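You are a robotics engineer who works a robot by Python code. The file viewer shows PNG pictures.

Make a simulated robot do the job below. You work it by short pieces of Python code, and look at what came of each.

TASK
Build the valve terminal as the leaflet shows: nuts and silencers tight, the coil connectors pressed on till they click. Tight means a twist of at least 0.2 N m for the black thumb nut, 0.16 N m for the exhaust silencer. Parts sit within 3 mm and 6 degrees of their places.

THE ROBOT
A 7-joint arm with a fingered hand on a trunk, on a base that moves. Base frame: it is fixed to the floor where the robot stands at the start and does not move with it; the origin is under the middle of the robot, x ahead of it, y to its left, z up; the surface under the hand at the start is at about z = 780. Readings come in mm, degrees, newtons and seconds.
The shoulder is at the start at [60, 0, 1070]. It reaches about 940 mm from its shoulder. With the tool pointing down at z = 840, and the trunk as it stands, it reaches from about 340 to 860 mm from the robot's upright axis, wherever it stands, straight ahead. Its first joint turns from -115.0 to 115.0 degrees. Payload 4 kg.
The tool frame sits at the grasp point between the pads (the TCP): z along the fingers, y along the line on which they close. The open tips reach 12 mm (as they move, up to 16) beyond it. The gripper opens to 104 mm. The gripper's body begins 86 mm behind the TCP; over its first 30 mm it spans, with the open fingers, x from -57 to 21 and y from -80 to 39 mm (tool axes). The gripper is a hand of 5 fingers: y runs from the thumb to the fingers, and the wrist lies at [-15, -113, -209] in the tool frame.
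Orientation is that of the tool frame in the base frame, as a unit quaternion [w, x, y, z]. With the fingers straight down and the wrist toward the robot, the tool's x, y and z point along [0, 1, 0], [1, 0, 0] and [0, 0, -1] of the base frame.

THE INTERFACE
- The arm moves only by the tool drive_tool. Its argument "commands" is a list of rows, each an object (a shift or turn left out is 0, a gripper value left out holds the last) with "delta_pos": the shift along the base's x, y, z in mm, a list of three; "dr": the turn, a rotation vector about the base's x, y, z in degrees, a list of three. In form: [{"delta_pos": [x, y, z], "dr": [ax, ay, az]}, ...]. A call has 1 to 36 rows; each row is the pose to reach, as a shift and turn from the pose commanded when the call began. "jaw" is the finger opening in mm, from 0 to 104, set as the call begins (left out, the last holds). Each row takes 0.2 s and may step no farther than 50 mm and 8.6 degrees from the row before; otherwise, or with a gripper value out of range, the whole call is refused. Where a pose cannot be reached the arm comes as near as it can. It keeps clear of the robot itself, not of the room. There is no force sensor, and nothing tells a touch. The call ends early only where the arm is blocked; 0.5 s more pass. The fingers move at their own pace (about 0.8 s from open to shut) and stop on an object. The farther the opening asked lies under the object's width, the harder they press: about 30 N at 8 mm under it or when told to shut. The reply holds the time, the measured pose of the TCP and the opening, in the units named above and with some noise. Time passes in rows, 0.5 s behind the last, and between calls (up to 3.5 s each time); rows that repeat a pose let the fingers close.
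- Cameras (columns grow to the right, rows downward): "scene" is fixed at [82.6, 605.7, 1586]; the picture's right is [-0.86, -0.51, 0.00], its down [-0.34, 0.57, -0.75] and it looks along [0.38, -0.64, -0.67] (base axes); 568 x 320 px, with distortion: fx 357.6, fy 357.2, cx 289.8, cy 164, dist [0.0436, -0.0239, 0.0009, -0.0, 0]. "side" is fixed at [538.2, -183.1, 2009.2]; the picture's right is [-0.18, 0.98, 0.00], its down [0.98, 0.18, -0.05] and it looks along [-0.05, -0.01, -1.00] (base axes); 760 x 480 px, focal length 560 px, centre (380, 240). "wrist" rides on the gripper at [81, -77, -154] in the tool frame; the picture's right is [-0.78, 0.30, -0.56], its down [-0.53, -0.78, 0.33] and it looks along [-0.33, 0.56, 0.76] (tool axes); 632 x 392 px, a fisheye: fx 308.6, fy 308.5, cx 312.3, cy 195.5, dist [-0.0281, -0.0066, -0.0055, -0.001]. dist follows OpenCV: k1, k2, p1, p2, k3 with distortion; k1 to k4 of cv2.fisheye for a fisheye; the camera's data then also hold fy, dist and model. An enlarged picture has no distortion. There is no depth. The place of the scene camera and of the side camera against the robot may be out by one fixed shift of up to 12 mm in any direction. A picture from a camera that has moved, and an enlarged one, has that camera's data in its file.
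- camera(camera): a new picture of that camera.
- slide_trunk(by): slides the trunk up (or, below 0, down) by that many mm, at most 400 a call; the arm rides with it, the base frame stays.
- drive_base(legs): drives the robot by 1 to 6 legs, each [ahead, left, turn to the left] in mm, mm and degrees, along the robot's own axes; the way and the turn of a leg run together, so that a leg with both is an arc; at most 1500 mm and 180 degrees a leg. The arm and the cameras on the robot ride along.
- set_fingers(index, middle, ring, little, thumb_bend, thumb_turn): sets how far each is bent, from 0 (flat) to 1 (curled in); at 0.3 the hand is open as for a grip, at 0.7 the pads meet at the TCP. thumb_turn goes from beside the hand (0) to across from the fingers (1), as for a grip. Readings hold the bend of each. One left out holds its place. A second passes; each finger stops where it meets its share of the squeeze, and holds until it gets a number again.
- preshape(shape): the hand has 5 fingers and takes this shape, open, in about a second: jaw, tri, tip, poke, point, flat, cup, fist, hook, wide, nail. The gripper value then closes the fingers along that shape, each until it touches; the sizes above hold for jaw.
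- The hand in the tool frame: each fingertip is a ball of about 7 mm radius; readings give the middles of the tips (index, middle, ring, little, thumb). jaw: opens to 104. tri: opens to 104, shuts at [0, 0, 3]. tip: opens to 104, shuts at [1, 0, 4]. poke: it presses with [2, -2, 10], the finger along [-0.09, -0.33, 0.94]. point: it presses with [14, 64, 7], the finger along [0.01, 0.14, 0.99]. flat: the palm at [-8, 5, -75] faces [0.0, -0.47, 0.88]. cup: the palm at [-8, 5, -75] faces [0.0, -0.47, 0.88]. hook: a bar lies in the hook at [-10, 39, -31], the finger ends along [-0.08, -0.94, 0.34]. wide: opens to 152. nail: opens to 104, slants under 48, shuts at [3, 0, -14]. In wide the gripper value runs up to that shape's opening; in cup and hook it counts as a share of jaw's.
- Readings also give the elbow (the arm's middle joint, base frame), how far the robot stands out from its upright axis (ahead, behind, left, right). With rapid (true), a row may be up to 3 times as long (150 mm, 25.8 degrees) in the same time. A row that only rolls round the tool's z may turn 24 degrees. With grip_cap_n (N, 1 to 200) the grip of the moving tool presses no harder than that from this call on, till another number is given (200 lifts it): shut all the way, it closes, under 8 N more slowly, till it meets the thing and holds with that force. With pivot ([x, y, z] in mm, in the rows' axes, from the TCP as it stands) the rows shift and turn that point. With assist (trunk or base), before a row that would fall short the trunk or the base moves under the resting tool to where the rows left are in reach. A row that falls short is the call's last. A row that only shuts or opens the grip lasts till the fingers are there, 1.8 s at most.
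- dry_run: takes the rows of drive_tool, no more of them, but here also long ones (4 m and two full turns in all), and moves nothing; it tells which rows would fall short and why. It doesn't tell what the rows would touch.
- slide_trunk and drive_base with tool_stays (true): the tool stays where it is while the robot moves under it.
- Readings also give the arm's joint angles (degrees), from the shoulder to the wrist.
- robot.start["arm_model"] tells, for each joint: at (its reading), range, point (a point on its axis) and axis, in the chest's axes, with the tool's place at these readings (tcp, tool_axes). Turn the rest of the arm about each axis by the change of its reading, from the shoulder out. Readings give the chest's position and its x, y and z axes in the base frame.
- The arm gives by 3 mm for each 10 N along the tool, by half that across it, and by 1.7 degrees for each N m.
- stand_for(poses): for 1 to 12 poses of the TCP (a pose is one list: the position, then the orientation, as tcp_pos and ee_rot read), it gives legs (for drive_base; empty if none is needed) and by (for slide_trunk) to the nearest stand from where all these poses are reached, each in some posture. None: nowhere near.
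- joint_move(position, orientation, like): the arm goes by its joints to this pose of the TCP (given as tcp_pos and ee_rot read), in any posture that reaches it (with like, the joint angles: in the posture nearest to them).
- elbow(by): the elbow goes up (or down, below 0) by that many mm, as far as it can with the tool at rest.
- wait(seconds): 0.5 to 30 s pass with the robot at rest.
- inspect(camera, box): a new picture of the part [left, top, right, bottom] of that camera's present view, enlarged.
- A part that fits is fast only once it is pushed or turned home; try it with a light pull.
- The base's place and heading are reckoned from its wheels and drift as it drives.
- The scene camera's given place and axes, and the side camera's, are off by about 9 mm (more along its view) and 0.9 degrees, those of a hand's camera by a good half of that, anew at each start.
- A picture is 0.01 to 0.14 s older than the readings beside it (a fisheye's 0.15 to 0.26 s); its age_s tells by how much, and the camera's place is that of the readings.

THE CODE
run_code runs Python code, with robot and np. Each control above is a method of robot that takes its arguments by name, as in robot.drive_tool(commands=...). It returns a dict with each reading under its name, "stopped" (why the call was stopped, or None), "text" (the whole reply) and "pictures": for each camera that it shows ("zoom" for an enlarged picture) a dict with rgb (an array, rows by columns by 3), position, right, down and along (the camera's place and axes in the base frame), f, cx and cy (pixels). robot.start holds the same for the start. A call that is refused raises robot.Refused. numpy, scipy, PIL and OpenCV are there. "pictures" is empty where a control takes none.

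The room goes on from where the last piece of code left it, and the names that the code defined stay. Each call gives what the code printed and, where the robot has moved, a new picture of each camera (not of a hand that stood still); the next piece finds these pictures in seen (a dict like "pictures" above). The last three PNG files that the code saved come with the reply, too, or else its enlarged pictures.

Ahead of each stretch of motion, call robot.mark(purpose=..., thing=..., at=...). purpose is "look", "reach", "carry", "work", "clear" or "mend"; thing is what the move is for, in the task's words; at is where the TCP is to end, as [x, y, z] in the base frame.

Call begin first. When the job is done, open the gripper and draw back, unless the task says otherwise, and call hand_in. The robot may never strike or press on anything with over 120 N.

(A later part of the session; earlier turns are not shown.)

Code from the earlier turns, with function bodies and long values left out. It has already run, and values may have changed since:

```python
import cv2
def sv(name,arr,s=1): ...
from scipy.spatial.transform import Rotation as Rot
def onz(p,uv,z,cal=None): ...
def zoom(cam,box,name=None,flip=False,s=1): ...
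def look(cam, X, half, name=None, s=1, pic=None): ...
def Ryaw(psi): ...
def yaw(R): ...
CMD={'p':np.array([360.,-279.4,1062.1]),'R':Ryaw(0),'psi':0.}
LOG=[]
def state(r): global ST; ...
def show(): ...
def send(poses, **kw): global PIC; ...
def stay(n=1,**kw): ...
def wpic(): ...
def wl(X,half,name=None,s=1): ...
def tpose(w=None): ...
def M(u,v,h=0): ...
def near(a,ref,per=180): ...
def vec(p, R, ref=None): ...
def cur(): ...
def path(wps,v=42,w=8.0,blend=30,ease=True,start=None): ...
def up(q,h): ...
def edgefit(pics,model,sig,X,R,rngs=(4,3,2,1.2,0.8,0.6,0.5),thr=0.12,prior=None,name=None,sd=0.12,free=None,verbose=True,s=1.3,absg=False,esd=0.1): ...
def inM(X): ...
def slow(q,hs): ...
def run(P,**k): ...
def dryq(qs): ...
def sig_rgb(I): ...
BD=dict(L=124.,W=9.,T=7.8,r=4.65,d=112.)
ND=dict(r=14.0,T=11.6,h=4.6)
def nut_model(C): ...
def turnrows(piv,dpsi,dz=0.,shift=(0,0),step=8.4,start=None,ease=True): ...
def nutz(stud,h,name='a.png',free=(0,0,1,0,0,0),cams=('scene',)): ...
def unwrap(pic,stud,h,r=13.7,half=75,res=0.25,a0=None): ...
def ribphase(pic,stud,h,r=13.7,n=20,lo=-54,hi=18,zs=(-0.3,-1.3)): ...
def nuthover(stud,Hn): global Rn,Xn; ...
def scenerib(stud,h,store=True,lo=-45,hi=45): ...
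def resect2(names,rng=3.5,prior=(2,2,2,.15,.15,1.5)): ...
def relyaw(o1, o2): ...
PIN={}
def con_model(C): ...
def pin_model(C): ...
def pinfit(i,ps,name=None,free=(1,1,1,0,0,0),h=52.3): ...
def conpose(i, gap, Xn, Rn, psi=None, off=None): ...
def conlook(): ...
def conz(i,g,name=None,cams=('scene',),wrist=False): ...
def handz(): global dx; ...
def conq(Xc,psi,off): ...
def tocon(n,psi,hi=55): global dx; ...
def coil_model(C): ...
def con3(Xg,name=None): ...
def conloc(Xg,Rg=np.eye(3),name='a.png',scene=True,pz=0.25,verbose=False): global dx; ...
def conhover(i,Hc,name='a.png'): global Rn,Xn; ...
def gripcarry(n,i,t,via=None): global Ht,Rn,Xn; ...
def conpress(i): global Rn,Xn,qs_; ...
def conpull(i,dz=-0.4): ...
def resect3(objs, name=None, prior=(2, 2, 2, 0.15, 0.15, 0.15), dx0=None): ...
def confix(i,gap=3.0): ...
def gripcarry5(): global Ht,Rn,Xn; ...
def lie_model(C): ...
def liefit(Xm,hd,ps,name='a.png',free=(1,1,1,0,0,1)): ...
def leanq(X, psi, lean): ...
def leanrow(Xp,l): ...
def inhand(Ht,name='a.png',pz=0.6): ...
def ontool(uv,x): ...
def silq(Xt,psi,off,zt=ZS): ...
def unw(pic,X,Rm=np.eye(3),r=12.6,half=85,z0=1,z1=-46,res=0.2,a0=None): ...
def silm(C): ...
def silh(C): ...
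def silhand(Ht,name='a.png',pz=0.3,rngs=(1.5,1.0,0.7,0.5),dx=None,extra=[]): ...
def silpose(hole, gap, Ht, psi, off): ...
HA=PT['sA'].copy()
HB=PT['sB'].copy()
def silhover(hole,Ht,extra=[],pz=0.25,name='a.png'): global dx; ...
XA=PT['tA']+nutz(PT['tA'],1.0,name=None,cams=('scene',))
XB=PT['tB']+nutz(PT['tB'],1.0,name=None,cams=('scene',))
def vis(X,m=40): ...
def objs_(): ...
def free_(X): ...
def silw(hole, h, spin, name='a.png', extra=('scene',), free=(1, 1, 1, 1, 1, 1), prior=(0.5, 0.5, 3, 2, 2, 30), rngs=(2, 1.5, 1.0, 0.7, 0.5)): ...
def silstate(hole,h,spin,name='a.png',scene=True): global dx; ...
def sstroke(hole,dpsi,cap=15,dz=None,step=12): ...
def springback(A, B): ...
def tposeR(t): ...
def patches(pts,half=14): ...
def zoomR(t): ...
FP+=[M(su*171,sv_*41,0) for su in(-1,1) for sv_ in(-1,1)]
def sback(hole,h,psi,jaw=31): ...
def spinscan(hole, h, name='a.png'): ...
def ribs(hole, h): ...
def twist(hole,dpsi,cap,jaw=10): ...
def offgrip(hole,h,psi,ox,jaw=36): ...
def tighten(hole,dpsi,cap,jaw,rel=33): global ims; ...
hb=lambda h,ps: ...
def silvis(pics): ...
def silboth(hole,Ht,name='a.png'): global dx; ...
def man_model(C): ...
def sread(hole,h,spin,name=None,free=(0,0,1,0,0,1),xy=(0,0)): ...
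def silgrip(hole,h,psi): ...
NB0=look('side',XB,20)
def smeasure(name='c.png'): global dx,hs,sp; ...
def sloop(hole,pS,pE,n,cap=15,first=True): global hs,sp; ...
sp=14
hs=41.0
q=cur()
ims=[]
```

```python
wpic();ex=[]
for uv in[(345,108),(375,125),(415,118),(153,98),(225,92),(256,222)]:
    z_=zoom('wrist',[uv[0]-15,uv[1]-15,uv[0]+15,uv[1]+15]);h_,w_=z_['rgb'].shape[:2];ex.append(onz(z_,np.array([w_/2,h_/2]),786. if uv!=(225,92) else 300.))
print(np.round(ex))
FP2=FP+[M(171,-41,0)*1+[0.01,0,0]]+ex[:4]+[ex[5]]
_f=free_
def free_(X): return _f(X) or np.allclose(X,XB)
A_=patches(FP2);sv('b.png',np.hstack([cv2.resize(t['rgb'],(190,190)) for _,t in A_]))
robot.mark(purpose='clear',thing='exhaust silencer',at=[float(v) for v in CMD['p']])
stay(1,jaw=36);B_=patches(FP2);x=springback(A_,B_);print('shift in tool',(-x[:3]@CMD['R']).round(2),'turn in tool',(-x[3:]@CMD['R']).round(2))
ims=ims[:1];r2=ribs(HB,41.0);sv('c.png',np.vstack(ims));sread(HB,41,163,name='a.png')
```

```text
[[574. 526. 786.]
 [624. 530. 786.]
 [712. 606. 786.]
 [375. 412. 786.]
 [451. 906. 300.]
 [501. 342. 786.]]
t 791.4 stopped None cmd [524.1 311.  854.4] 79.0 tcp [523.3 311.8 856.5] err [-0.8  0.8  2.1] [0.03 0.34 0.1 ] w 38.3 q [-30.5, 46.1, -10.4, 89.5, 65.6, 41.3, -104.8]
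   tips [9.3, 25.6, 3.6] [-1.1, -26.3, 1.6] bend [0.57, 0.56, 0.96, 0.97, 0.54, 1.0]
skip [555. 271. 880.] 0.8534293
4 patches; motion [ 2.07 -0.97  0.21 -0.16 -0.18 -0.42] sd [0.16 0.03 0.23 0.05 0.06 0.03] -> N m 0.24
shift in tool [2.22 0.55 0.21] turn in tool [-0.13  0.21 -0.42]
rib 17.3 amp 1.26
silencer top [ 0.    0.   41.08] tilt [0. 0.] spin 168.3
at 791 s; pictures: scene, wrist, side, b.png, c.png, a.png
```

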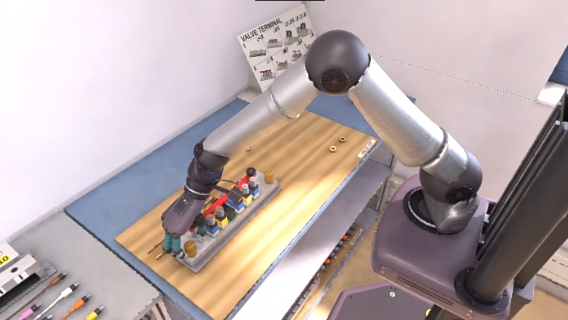

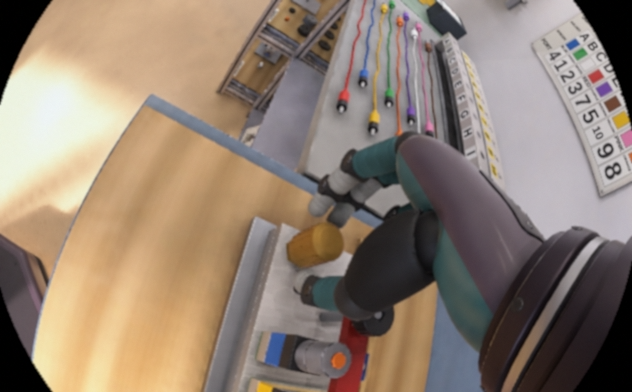

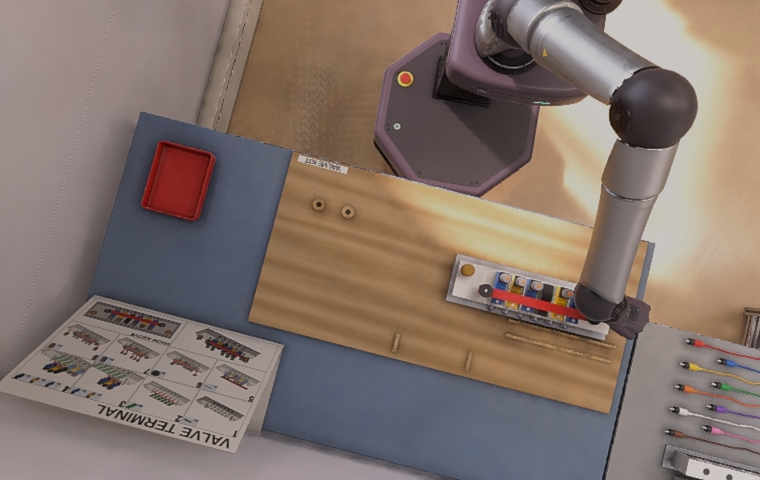

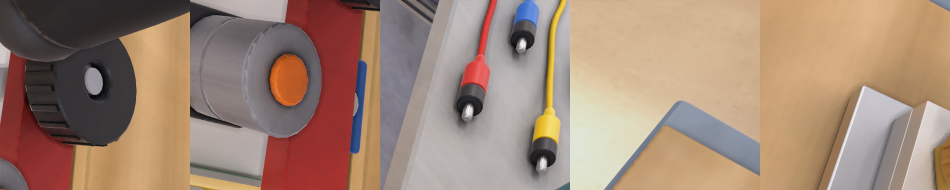

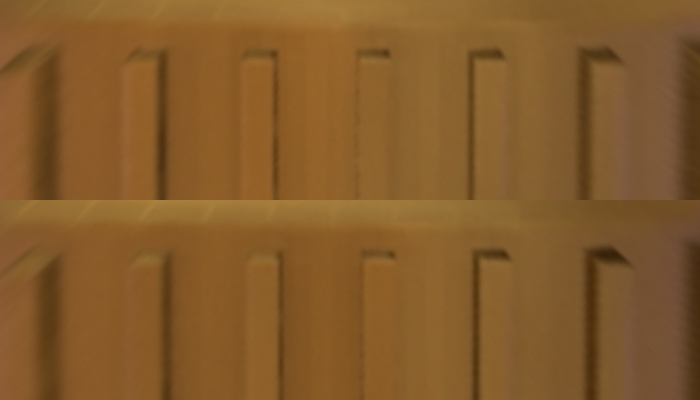

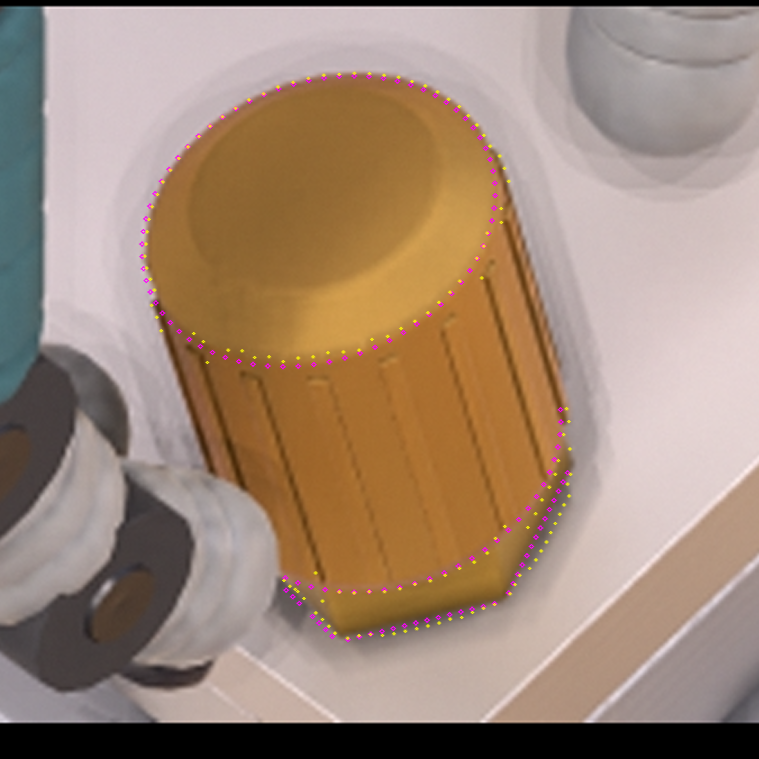

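```python
print(ND,BD,inM(XA),inM(XB))
for c_,s_ in LOG:
    if 440<s_['time_s']<467:
        R_=Rot.from_quat(np.roll(s_['ee_rot'],-1)).as_matrix();e=np.degrees(Rot.from_matrix(R_@c_['R'].T).as_rotvec())
        tips=[inM(c_['p']+[0,0.5,0.3]+c_['R']@np.array(s_['fingertips'][i])).round(1).tolist() for i in(0,1,4)]
        print(s_['time_s'],round(c_['psi']),'dz',round(s_['tcp_pos'][2]-c_['p'][2],1),'yaw',e[2].round(2),s_['gripper_width'],tips)
```

```text
{'r': 13.4, 'T': 10.2, 'h': 4.5} {'L': 124.0, 'W': 9.000000000000004, 'T': 6.800000000000001, 'r': 4.450000000000001, 'd': 112.3} [-112.1          12.           57.57576803] [112.05        12.          57.19297545]
440.2 148 dz 2.1 yaw 0.15 37.8 [[115.4, -14.1, 52.3], [132.4, -7.0, 52.5], [100.0, 36.1, 53.5]]
444.3 23 dz 2.1 yaw 0.0 17.4 [[126.6, 22.5, 51.9], [111.4, 29.8, 51.4], [102.7, -1.5, 53.0]]
445.8 9 dz 2.2 yaw 0.17 17.4 [[123.6, 25.7, 51.9], [106.8, 29.6, 52.8], [107.2, -4.3, 53.5]]
447.6 -18 dz 2.2 yaw 0.34 17.2 [[116.2, 29.7, 52.4], [99.4, 25.3, 52.7], [115.2, -4.8, 53.5]]
449.7 -63 dz 2.3 yaw 0.66 17.7 [[103.5, 28.1, 51.2], [94.0, 12.6, 52.3], [124.7, 0.3, 52.9]]
451.5 -77 dz 1.4 yaw 0.55 16.1 [[101.6, 24.5, 52.8], [92.8, 9.4, 52.8], [128.2, 8.5, 52.8]]
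453.0 -77 dz 1.2 yaw -0.03 37.3 [[89.6, 28.0, 51.9], [84.2, 12.6, 51.2], [137.4, 5.0, 53.5]]
458.1 55 dz 1.7 yaw -0.28 39.0 [[-83.3, 17.7, 52.2], [-92.2, 33.1, 52.7], [-135.7, -2.3, 53.3]]
461.7 -17 dz 1.2 yaw 0.49 16.7 [[-106.6, 28.6, 52.2], [-123.2, 26.8, 51.3], [-111.9, -4.9, 52.7]]
463.2 -31 dz 1.4 yaw 0.75 15.4 [[-110.5, 30.7, 51.4], [-126.9, 21.5, 51.8], [-106.9, -4.4, 52.9]]
464.8 -31 dz 1.6 yaw -0.08 37.4 [[-116.4, 39.4, 51.8], [-132.1, 32.1, 51.0], [-99.9, -11.1, 52.8]]
at 791 s; pictures: none, as the robot has not moved
```

```python
NUTB=XB.copy();R_=Ryaw(14)
q=np.array([*(NUTB-R_@[-1.2,0.6,-0.6]-[0.1,0.8,0.5]),14,0,0]);c=cur();print(q)
robot.mark(purpose='clear',thing='exhaust silencer',at=[float(v) for v in up(c,30)[:3]])
P=slow(c,(5,15,30));e=up(c,30);m=up(c,46);m[:2]+=(q-c)[:2]*0.1;m[3]-=10;m2=up(q,21)
robot.mark(purpose='reach',thing='black thumb nut',at=[float(v) for v in q[:3]])
P+=path([m,m2,q],start=e,v=16,blend=10);run(P+[P[-1]],jaw=36);print(ST['fingertips'])
def nutrib():
    p,R=tpose();w=wl(NUTB-[0,0,4],24)
    Xn,_=edgefit([w],nut_model,sig_rgb,NUTB+(p-CMD['p'])-[0.1,0.8,0.5],np.eye(3),rngs=(2.5,1.5,0.8,0.6),thr=0.03,free=(1,1,0,0,0,0),esd=0.08,verbose=False)
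    ph,a=ribphase(w,Xn,0);print('rib',round((ph-yaw(R)+CMD['psi'])%18,1),'amp',round(a,1),'nut in tool',((Xn-p)@R).round(2));ims.append(unwrap(w,Xn,0))
ims=[];nutrib()
sv('b.png',np.hstack([wl(NUTB-[10,10,4],50)['rgb'],cv2.resize(look('scene',NUTB,40)['rgb'],(1122,632))]))
```

```text
[554.37578849 271.1838126  878.51673519  14.           0.           0.        ]
t 795.1 stopped None cmd [554.4 271.2 878.5] 14.0 tcp [554.1 273.7 880.7] err [-0.3  2.5  2.2] [-0.02  0.16 -0.19] w 38.3 q [-60.2, 44.6, -40.1, 99.9, 63.1, 14.2, -34.0]
   tips [9.3, 25.6, 3.6] [-1.1, -26.3, 1.6] bend [0.57, 0.56, 0.95, 0.96, 0.54, 1.0]
[[9.3, 25.6, 3.6], [-8.2, 24.9, 4.4], [-25.0, -6.9, -54.7], [-35.4, -7.9, -62.1], [-1.1, -26.3, 1.6]]
rib 1.7 amp 2.0 nut in tool [-0.82 -0.58 -0.6 ]
at 795 s; pictures: scene, wrist, side, b.png
```

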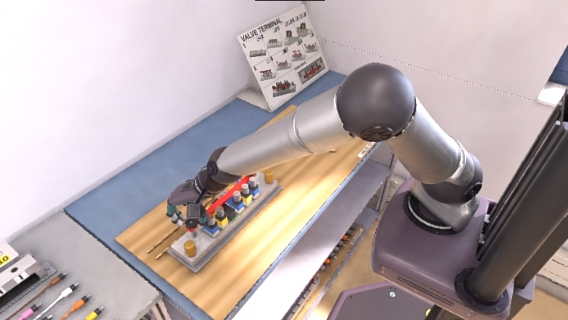

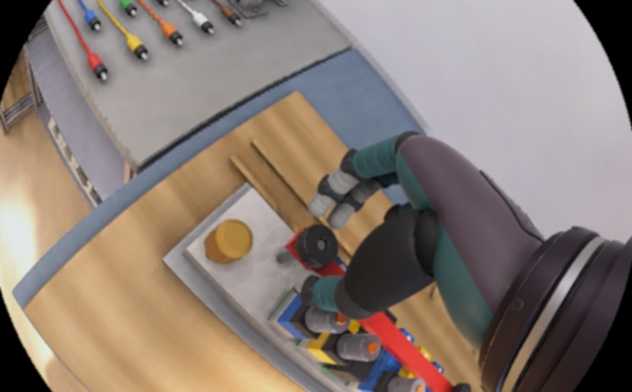

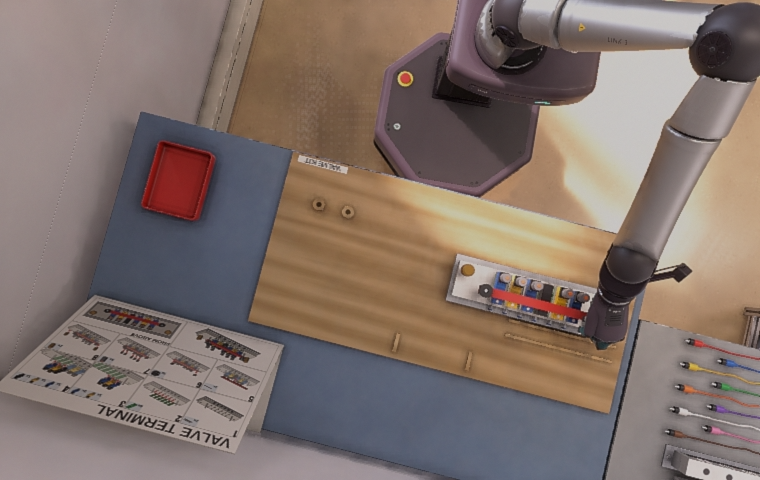

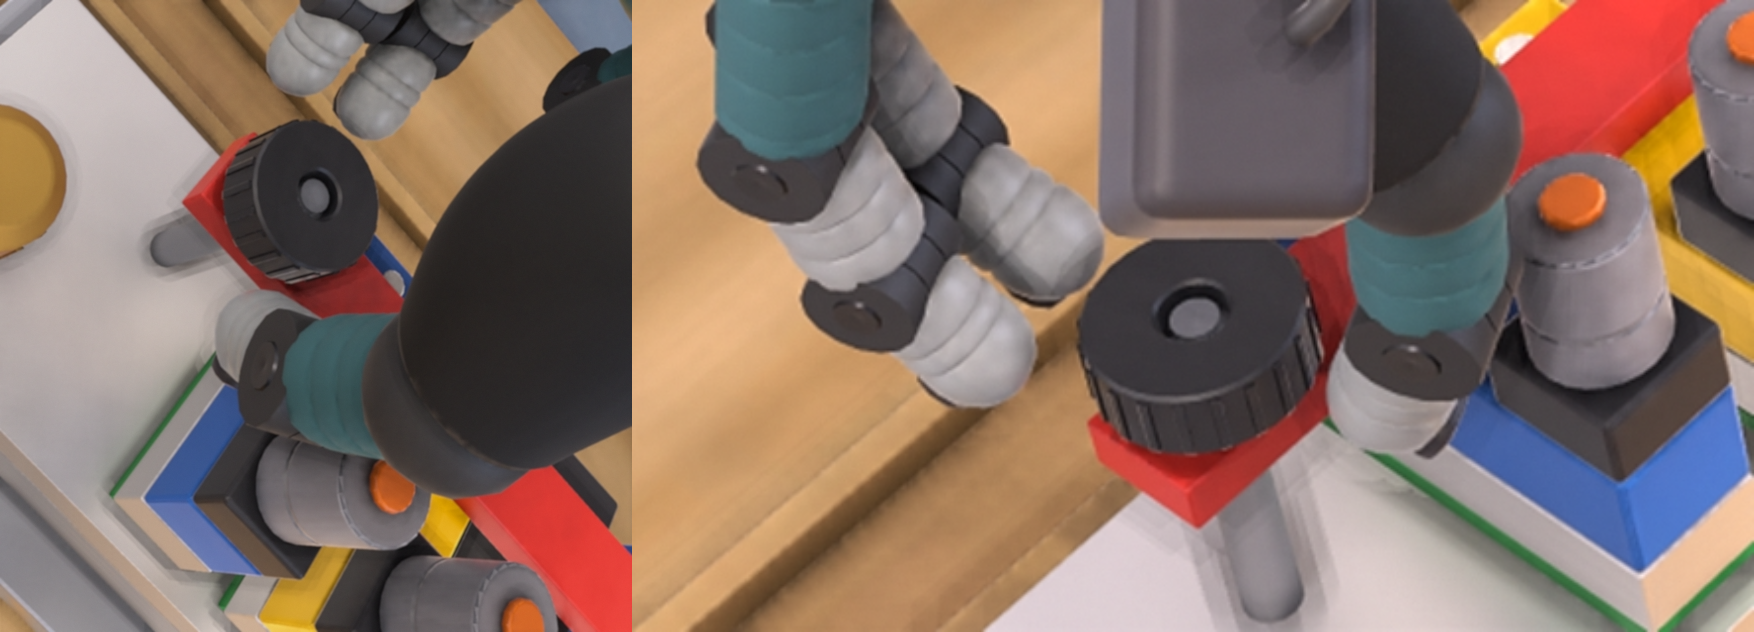

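```python
free_=_f
P=turnrows(NUTB-[0.1,0.8,0],-24,0,step=6)
robot.mark(purpose='work',thing='black thumb nut (check that it is tight)',at=[float(v) for v in P[-1][0]])
run([(CMD['p'].copy(),CMD['R'],CMD['psi'])]+P+[P[-1]],jaw=11,grip_cap_n=22);print(ST['fingertips'])
FP3=[X for X in FP2 if np.linalg.norm(X-NUTB)>5]+[HB+[0,0,41.],np.array([752,365,786.])]
A_=patches(FP3);sv('b.png',np.hstack([cv2.resize(t['rgb'],(160,160)) for _,t in A_]));wl(NUTB-[0,0,4],35,'c.png')
robot.mark(purpose='clear',thing='black thumb nut',at=[float(v) for v in CMD['p']])
stay(1,jaw=36);B_=patches(FP3);x=springback(A_,B_);print('shift in tool',(-x[:3]@CMD['R']).round(2),'turn in tool',(-x[3:]@CMD['R']).round(2))
nutrib();sv('a.png',np.vstack(ims))
```

```text
t 798.0 stopped None cmd [554.9 271.5 878.5] -10.0 tcp [554.1 274.4 880. ] err [-0.8  2.9  1.5] [ 0.07 -0.09  0.51] w 16.8 q [-78.8, 62.1, -66.0, 95.9, 56.8, 29.1, 8.3]
   tips [9.1, 12.0, 2.3] [-5.4, -15.9, 2.1] bend [0.67, 0.61, 1.0, 1.0, 0.62, 1.0]
[[9.1, 12.0, 2.3], [-6.8, 17.8, 5.2], [-24.9, -4.5, -65.6], [-37.4, -5.7, -70.6], [-5.4, -15.9, 2.1]]
t 799.5 stopped None cmd [554.9 271.5 878.5] -10.0 tcp [554.6 273.7 879.8] err [-0.3  2.2  1.3] [ 0.    0.   -0.23] w 36.0 q [-78.9, 62.5, -66.3, 95.8, 56.6, 29.5, 9.1]
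   tips [7.8, 25.2, 4.1] [-0.1, -25.6, 3.7] bend [0.56, 0.56, 0.96, 0.97, 0.56, 1.0]
12 patches; motion [-0.52 -2.43 -0.45 -0.08  0.17 -0.61] sd [0.03 0.04 0.06 0.03 0.03 0.02] -> N m 0.36
shift in tool [ 2.48  0.09 -0.45] turn in tool [-0.15  0.11 -0.61]
rib 17.0 amp 3.9 nut in tool [-1.68  1.36 -0.6 ]
at 799 s; pictures: scene, wrist, side, b.png, c.png, a.png
```

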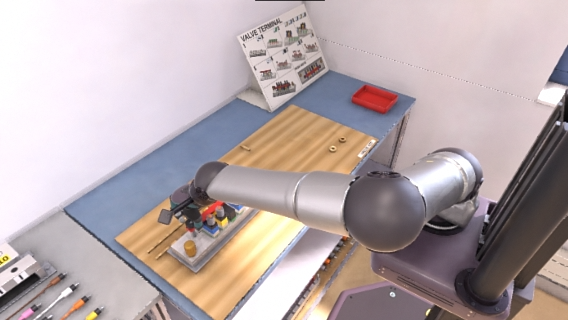

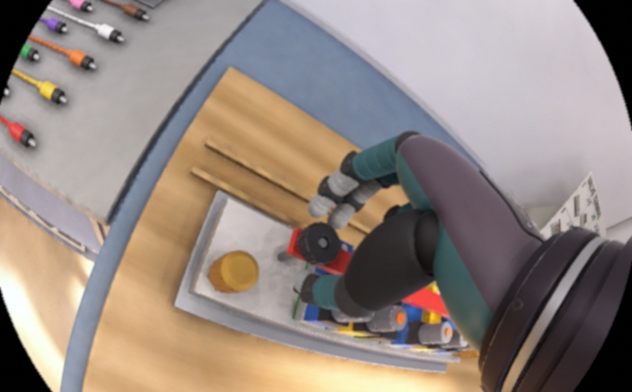

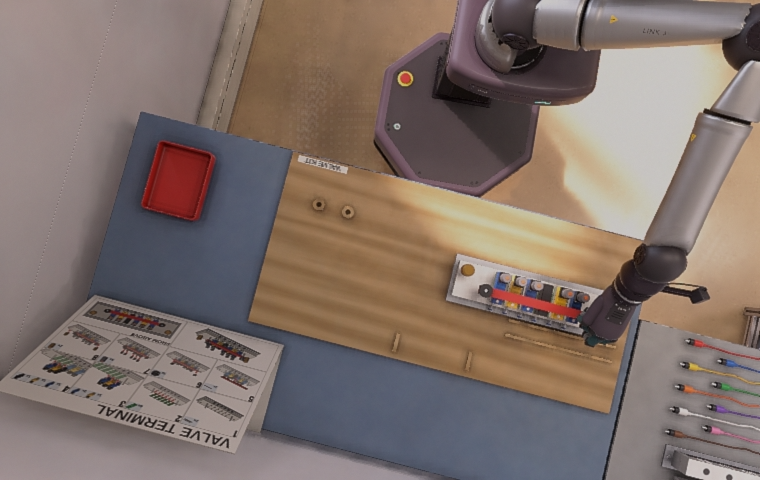

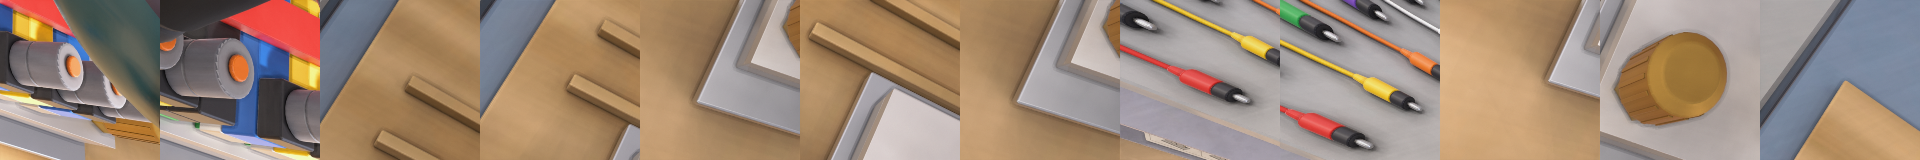

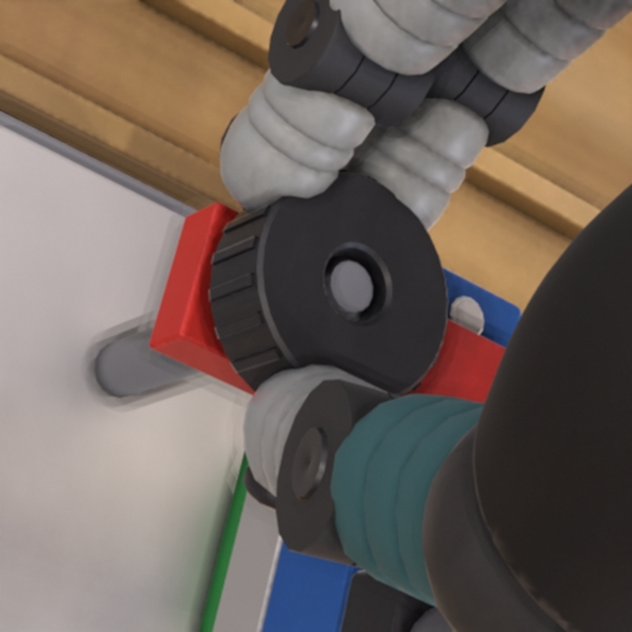

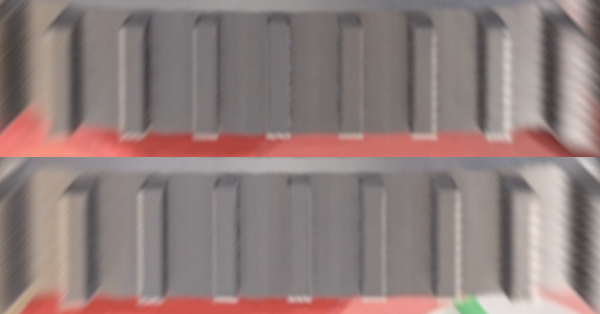

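```python
c=cur();q=np.array([400,-200,1030,0,0,0.])
robot.mark(purpose='clear',thing='valve terminal',at=[float(v) for v in q[:3]])
P=slow(c,(5,15,32,55));e=up(c,55)
P2=path([[540,250,985,-9],[450,40,1025,-4],q],start=e,blend=50)
rr=dryq([vec(a,b,ref=s) for a,b,s in P+P2])
if 'every row' in rr['text']:
    send(P);run(P2,jaw=104)
sv('a.png',look('scene',M(0,0,25),125)['rgb'],2.2);sv('b.png',look('side',M(0,0,25),135)['rgb'],1.8)
```

```text
every row is in reach

t 805.3 stopped None cmd [ 400. -200. 1030.] -0.0 tcp [ 399.8 -198.7 1031.8] err [-0.2  1.3  1.8] [ 0.08 -0.08  0.  ] w 97.9 q [-80.8, -2.8, -123.0, 119.0, 38.2, 37.0, -69.2]
   tips [8.3, 56.2, 4.3] [-0.1, -59.0, 1.8] bend [0.32, 0.3, 0.95, 0.96, 0.33, 0.97]
at 805 s; pictures: scene, wrist, side, a.png, b.png
```

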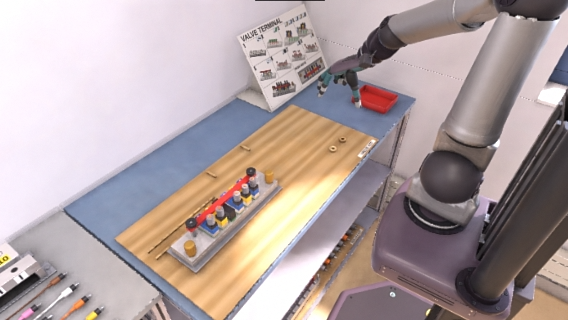

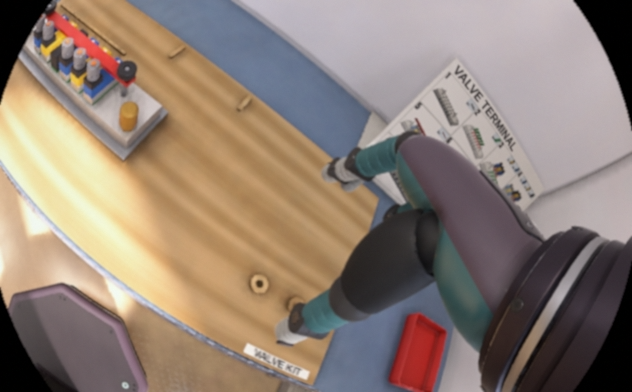

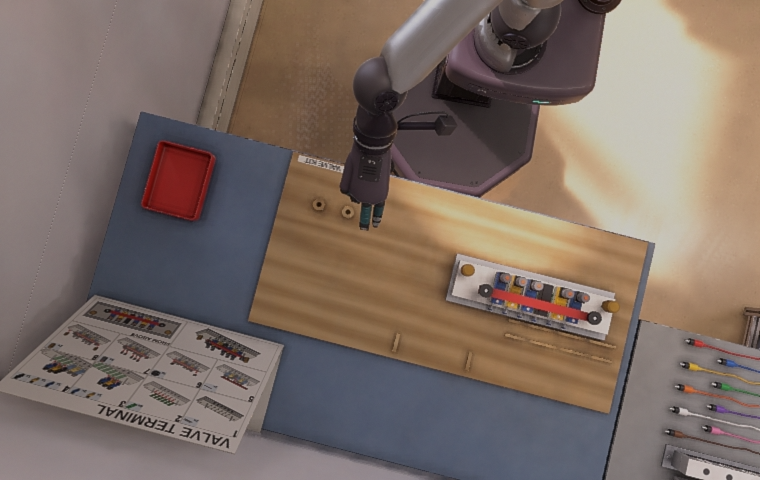

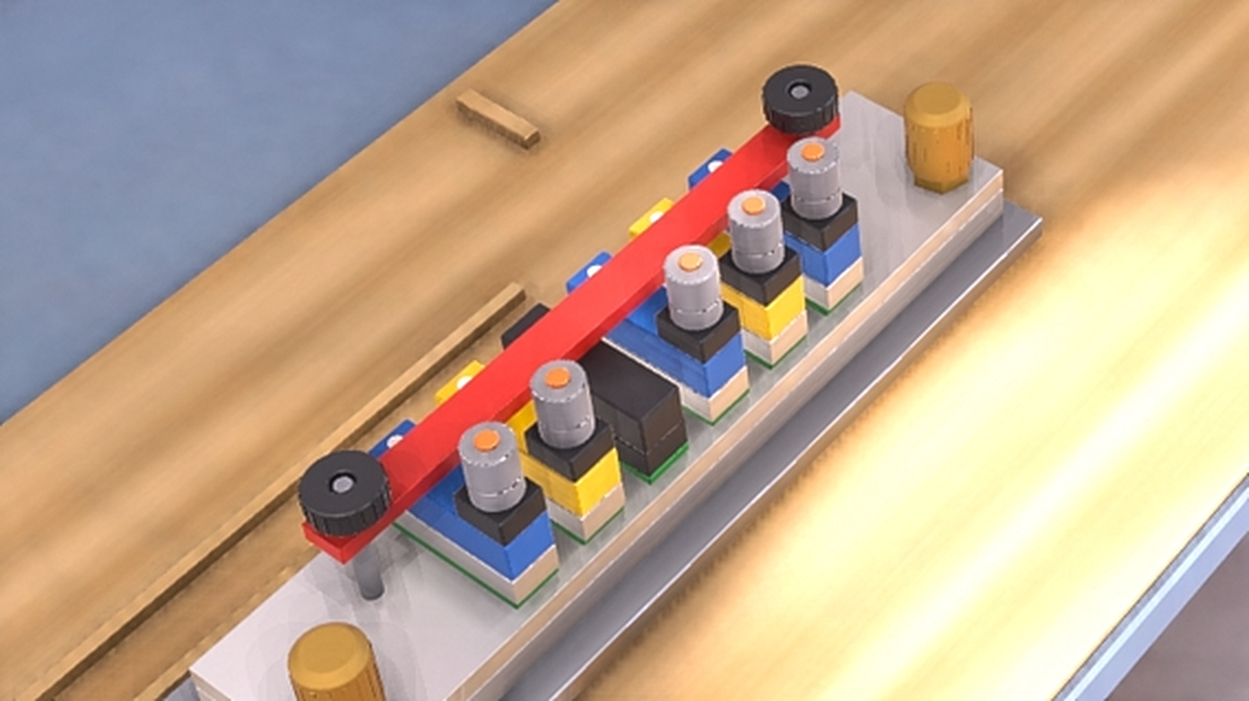

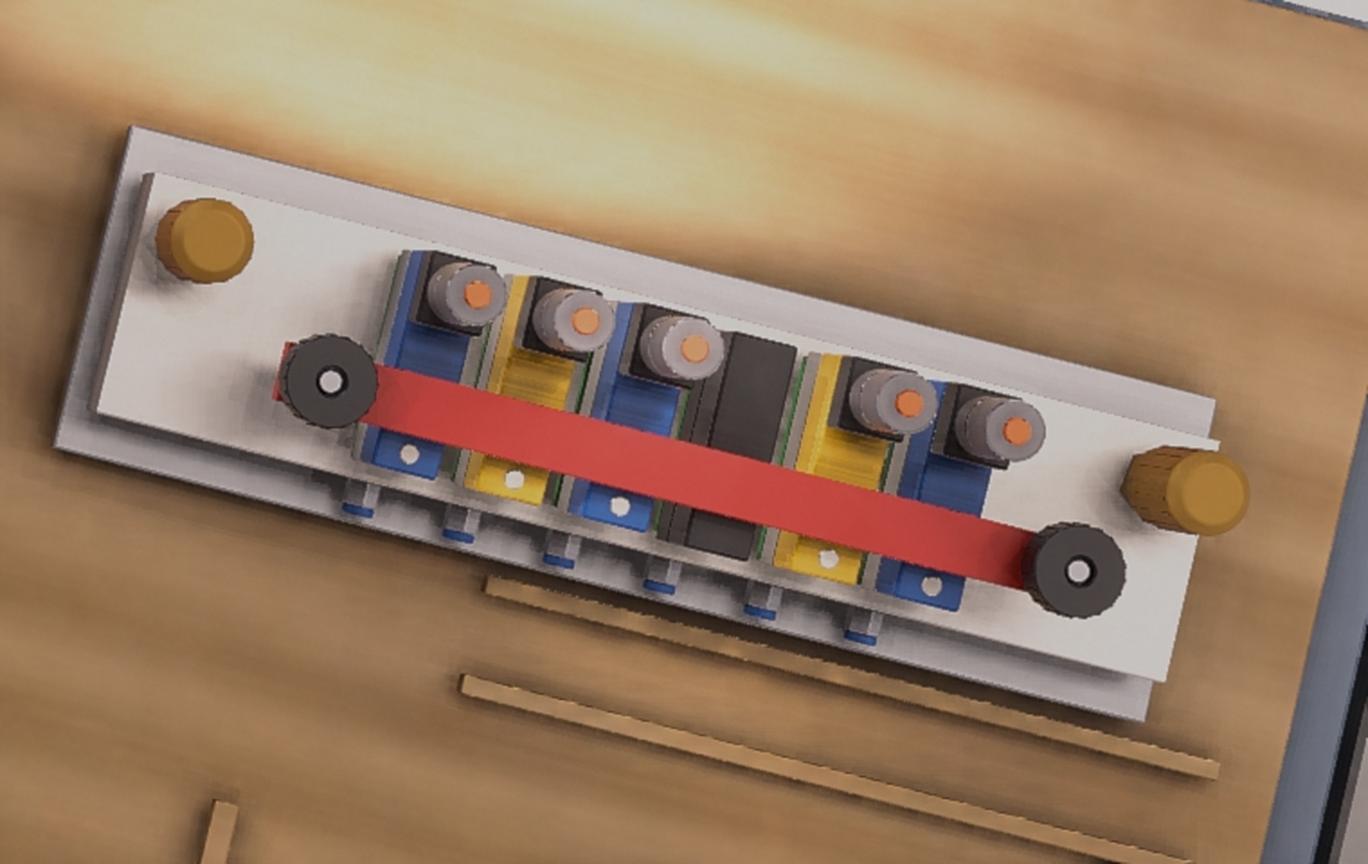

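```python
for i in(0,1,2,4,5):
    Xg=PIN[i]+[0,0,-7+25.7];Xc,Rc=con3(Xg);print('connector',i,(Xc-Xg).round(2),np.degrees(Rc[:2,2]).round(1))
for n,X in(('A',XA),('B',XB)):
    print('nut',n,nutz(X,0,name=None,free=(1,1,1,0,0,0),cams=('scene','side')).round(2))
tl=[]
for n,H,s in(('A',HA,9),('B',HB,168)):
    Xg=H+[0,0,41];ps=[look(c,Xg-[0,0,20],28) for c in('scene','side')]
    X3,R3=edgefit(ps,silm,sig_rgb,Xg,np.eye(3),rngs=(1.0,0.7,0.5),thr=0.012,free=(1,1,1,1,1,0),esd=0.05,verbose=False)
    print('silencer',n,(X3-H).round(2),np.degrees(R3[:2,2]).round(1));tl.append(np.hstack([cv2.resize(ps[0]['rgb'],(676,380)),cv2.resize(ps[1]['rgb'],(602,380))]))
sv('a.png',np.vstack(tl))
z=zoom('side',[70,292,200,350]);sv('b.png',z['rgb'][::-1,::-1].copy(),1.6)
now=robot.camera(camera='side')['pictures']['side']['rgb'];sv('c.png',np.vstack([robot.start['pictures']['side']['rgb'],now]))
```

```text
connector 0 [-0.13 -0.44  0.05] [-0.1 -0.5]
connector 1 [-0.13 -0.88 -0.19] [-0.2 -0.8]
connector 2 [-0.09 -0.58 -0.2 ] [-0.2 -0.9]
connector 4 [ 0.07 -0.48 -0.02] [-0.1 -0.7]
connector 5 [ 0.2   0.01 -0.07] [-0.1 -0.8]
fit [('scene', 101, 103, 0.133), ('side', 98, 101, 0.264)] e [0.09 0.09] sd [0.06 0.05 0.09]
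nut A [-0.37 -0.36  0.02]
fit [('scene', 101, 103, 0.156), ('side', 99, 103, 0.241)] e [ 0.1  -0.04] sd [0.06 0.05 0.1 ]
nut B [-0.32 -0.17  0.4 ]
silencer A [-0.08 -0.33 41.02] [0.2 0.1]
silencer B [ 0.08 -0.33 41.01] [0.4 0.5]
at 805 s; pictures: a.png, b.png, c.png
```

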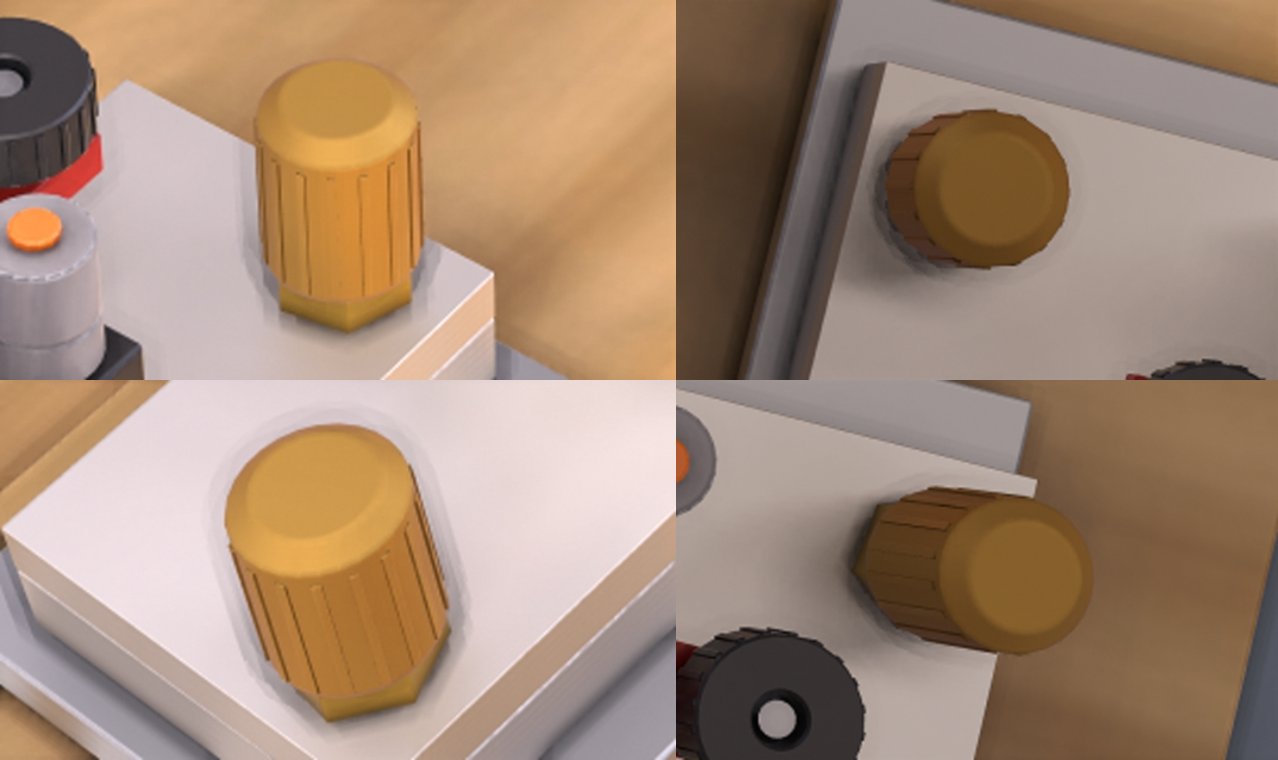

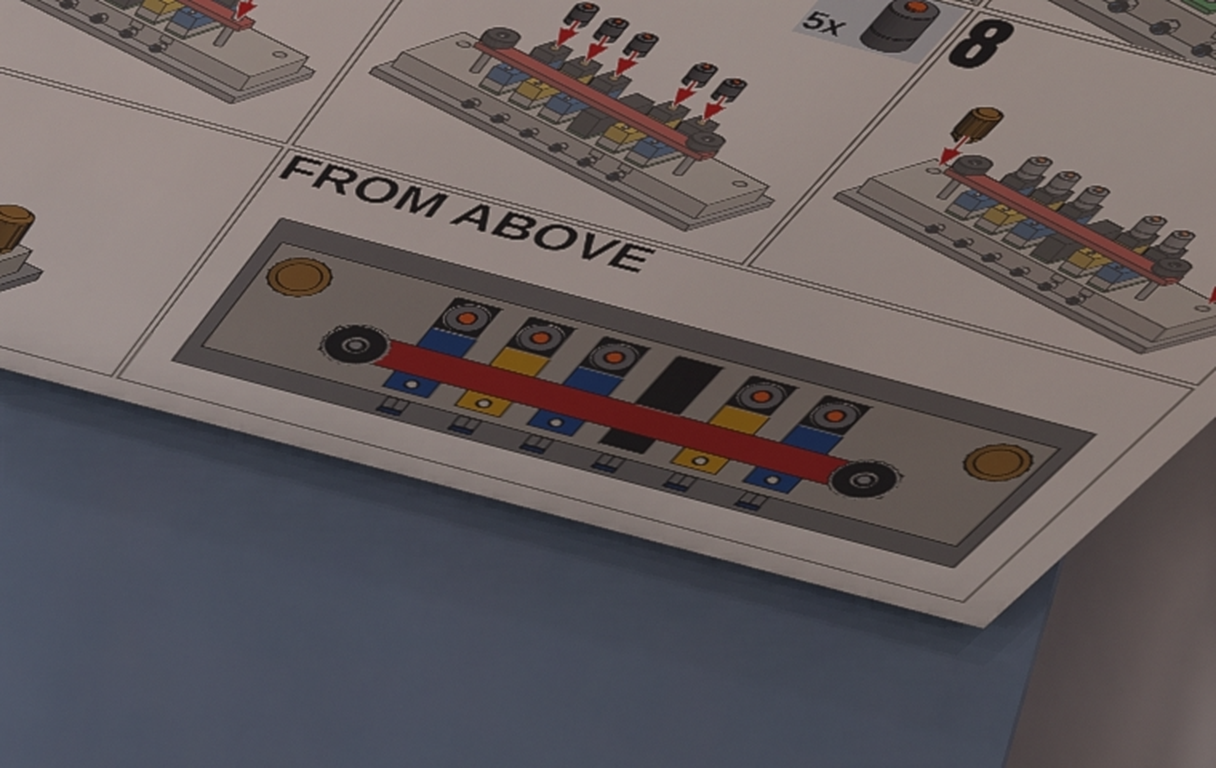

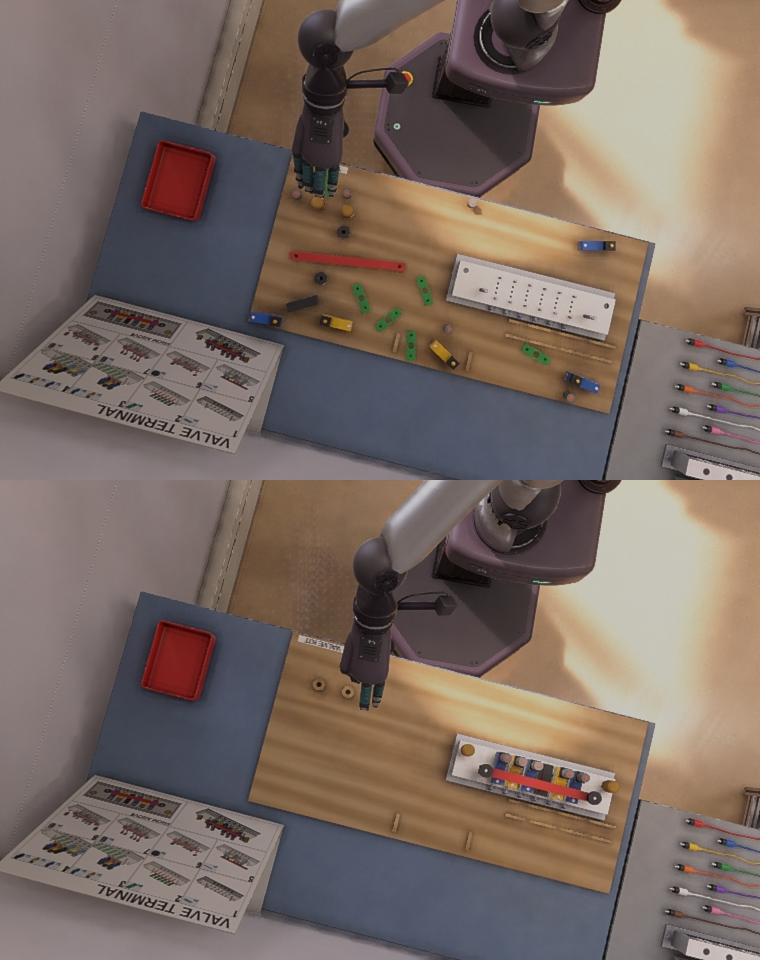

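Request:
hand_in()

```text
Handed in.
```

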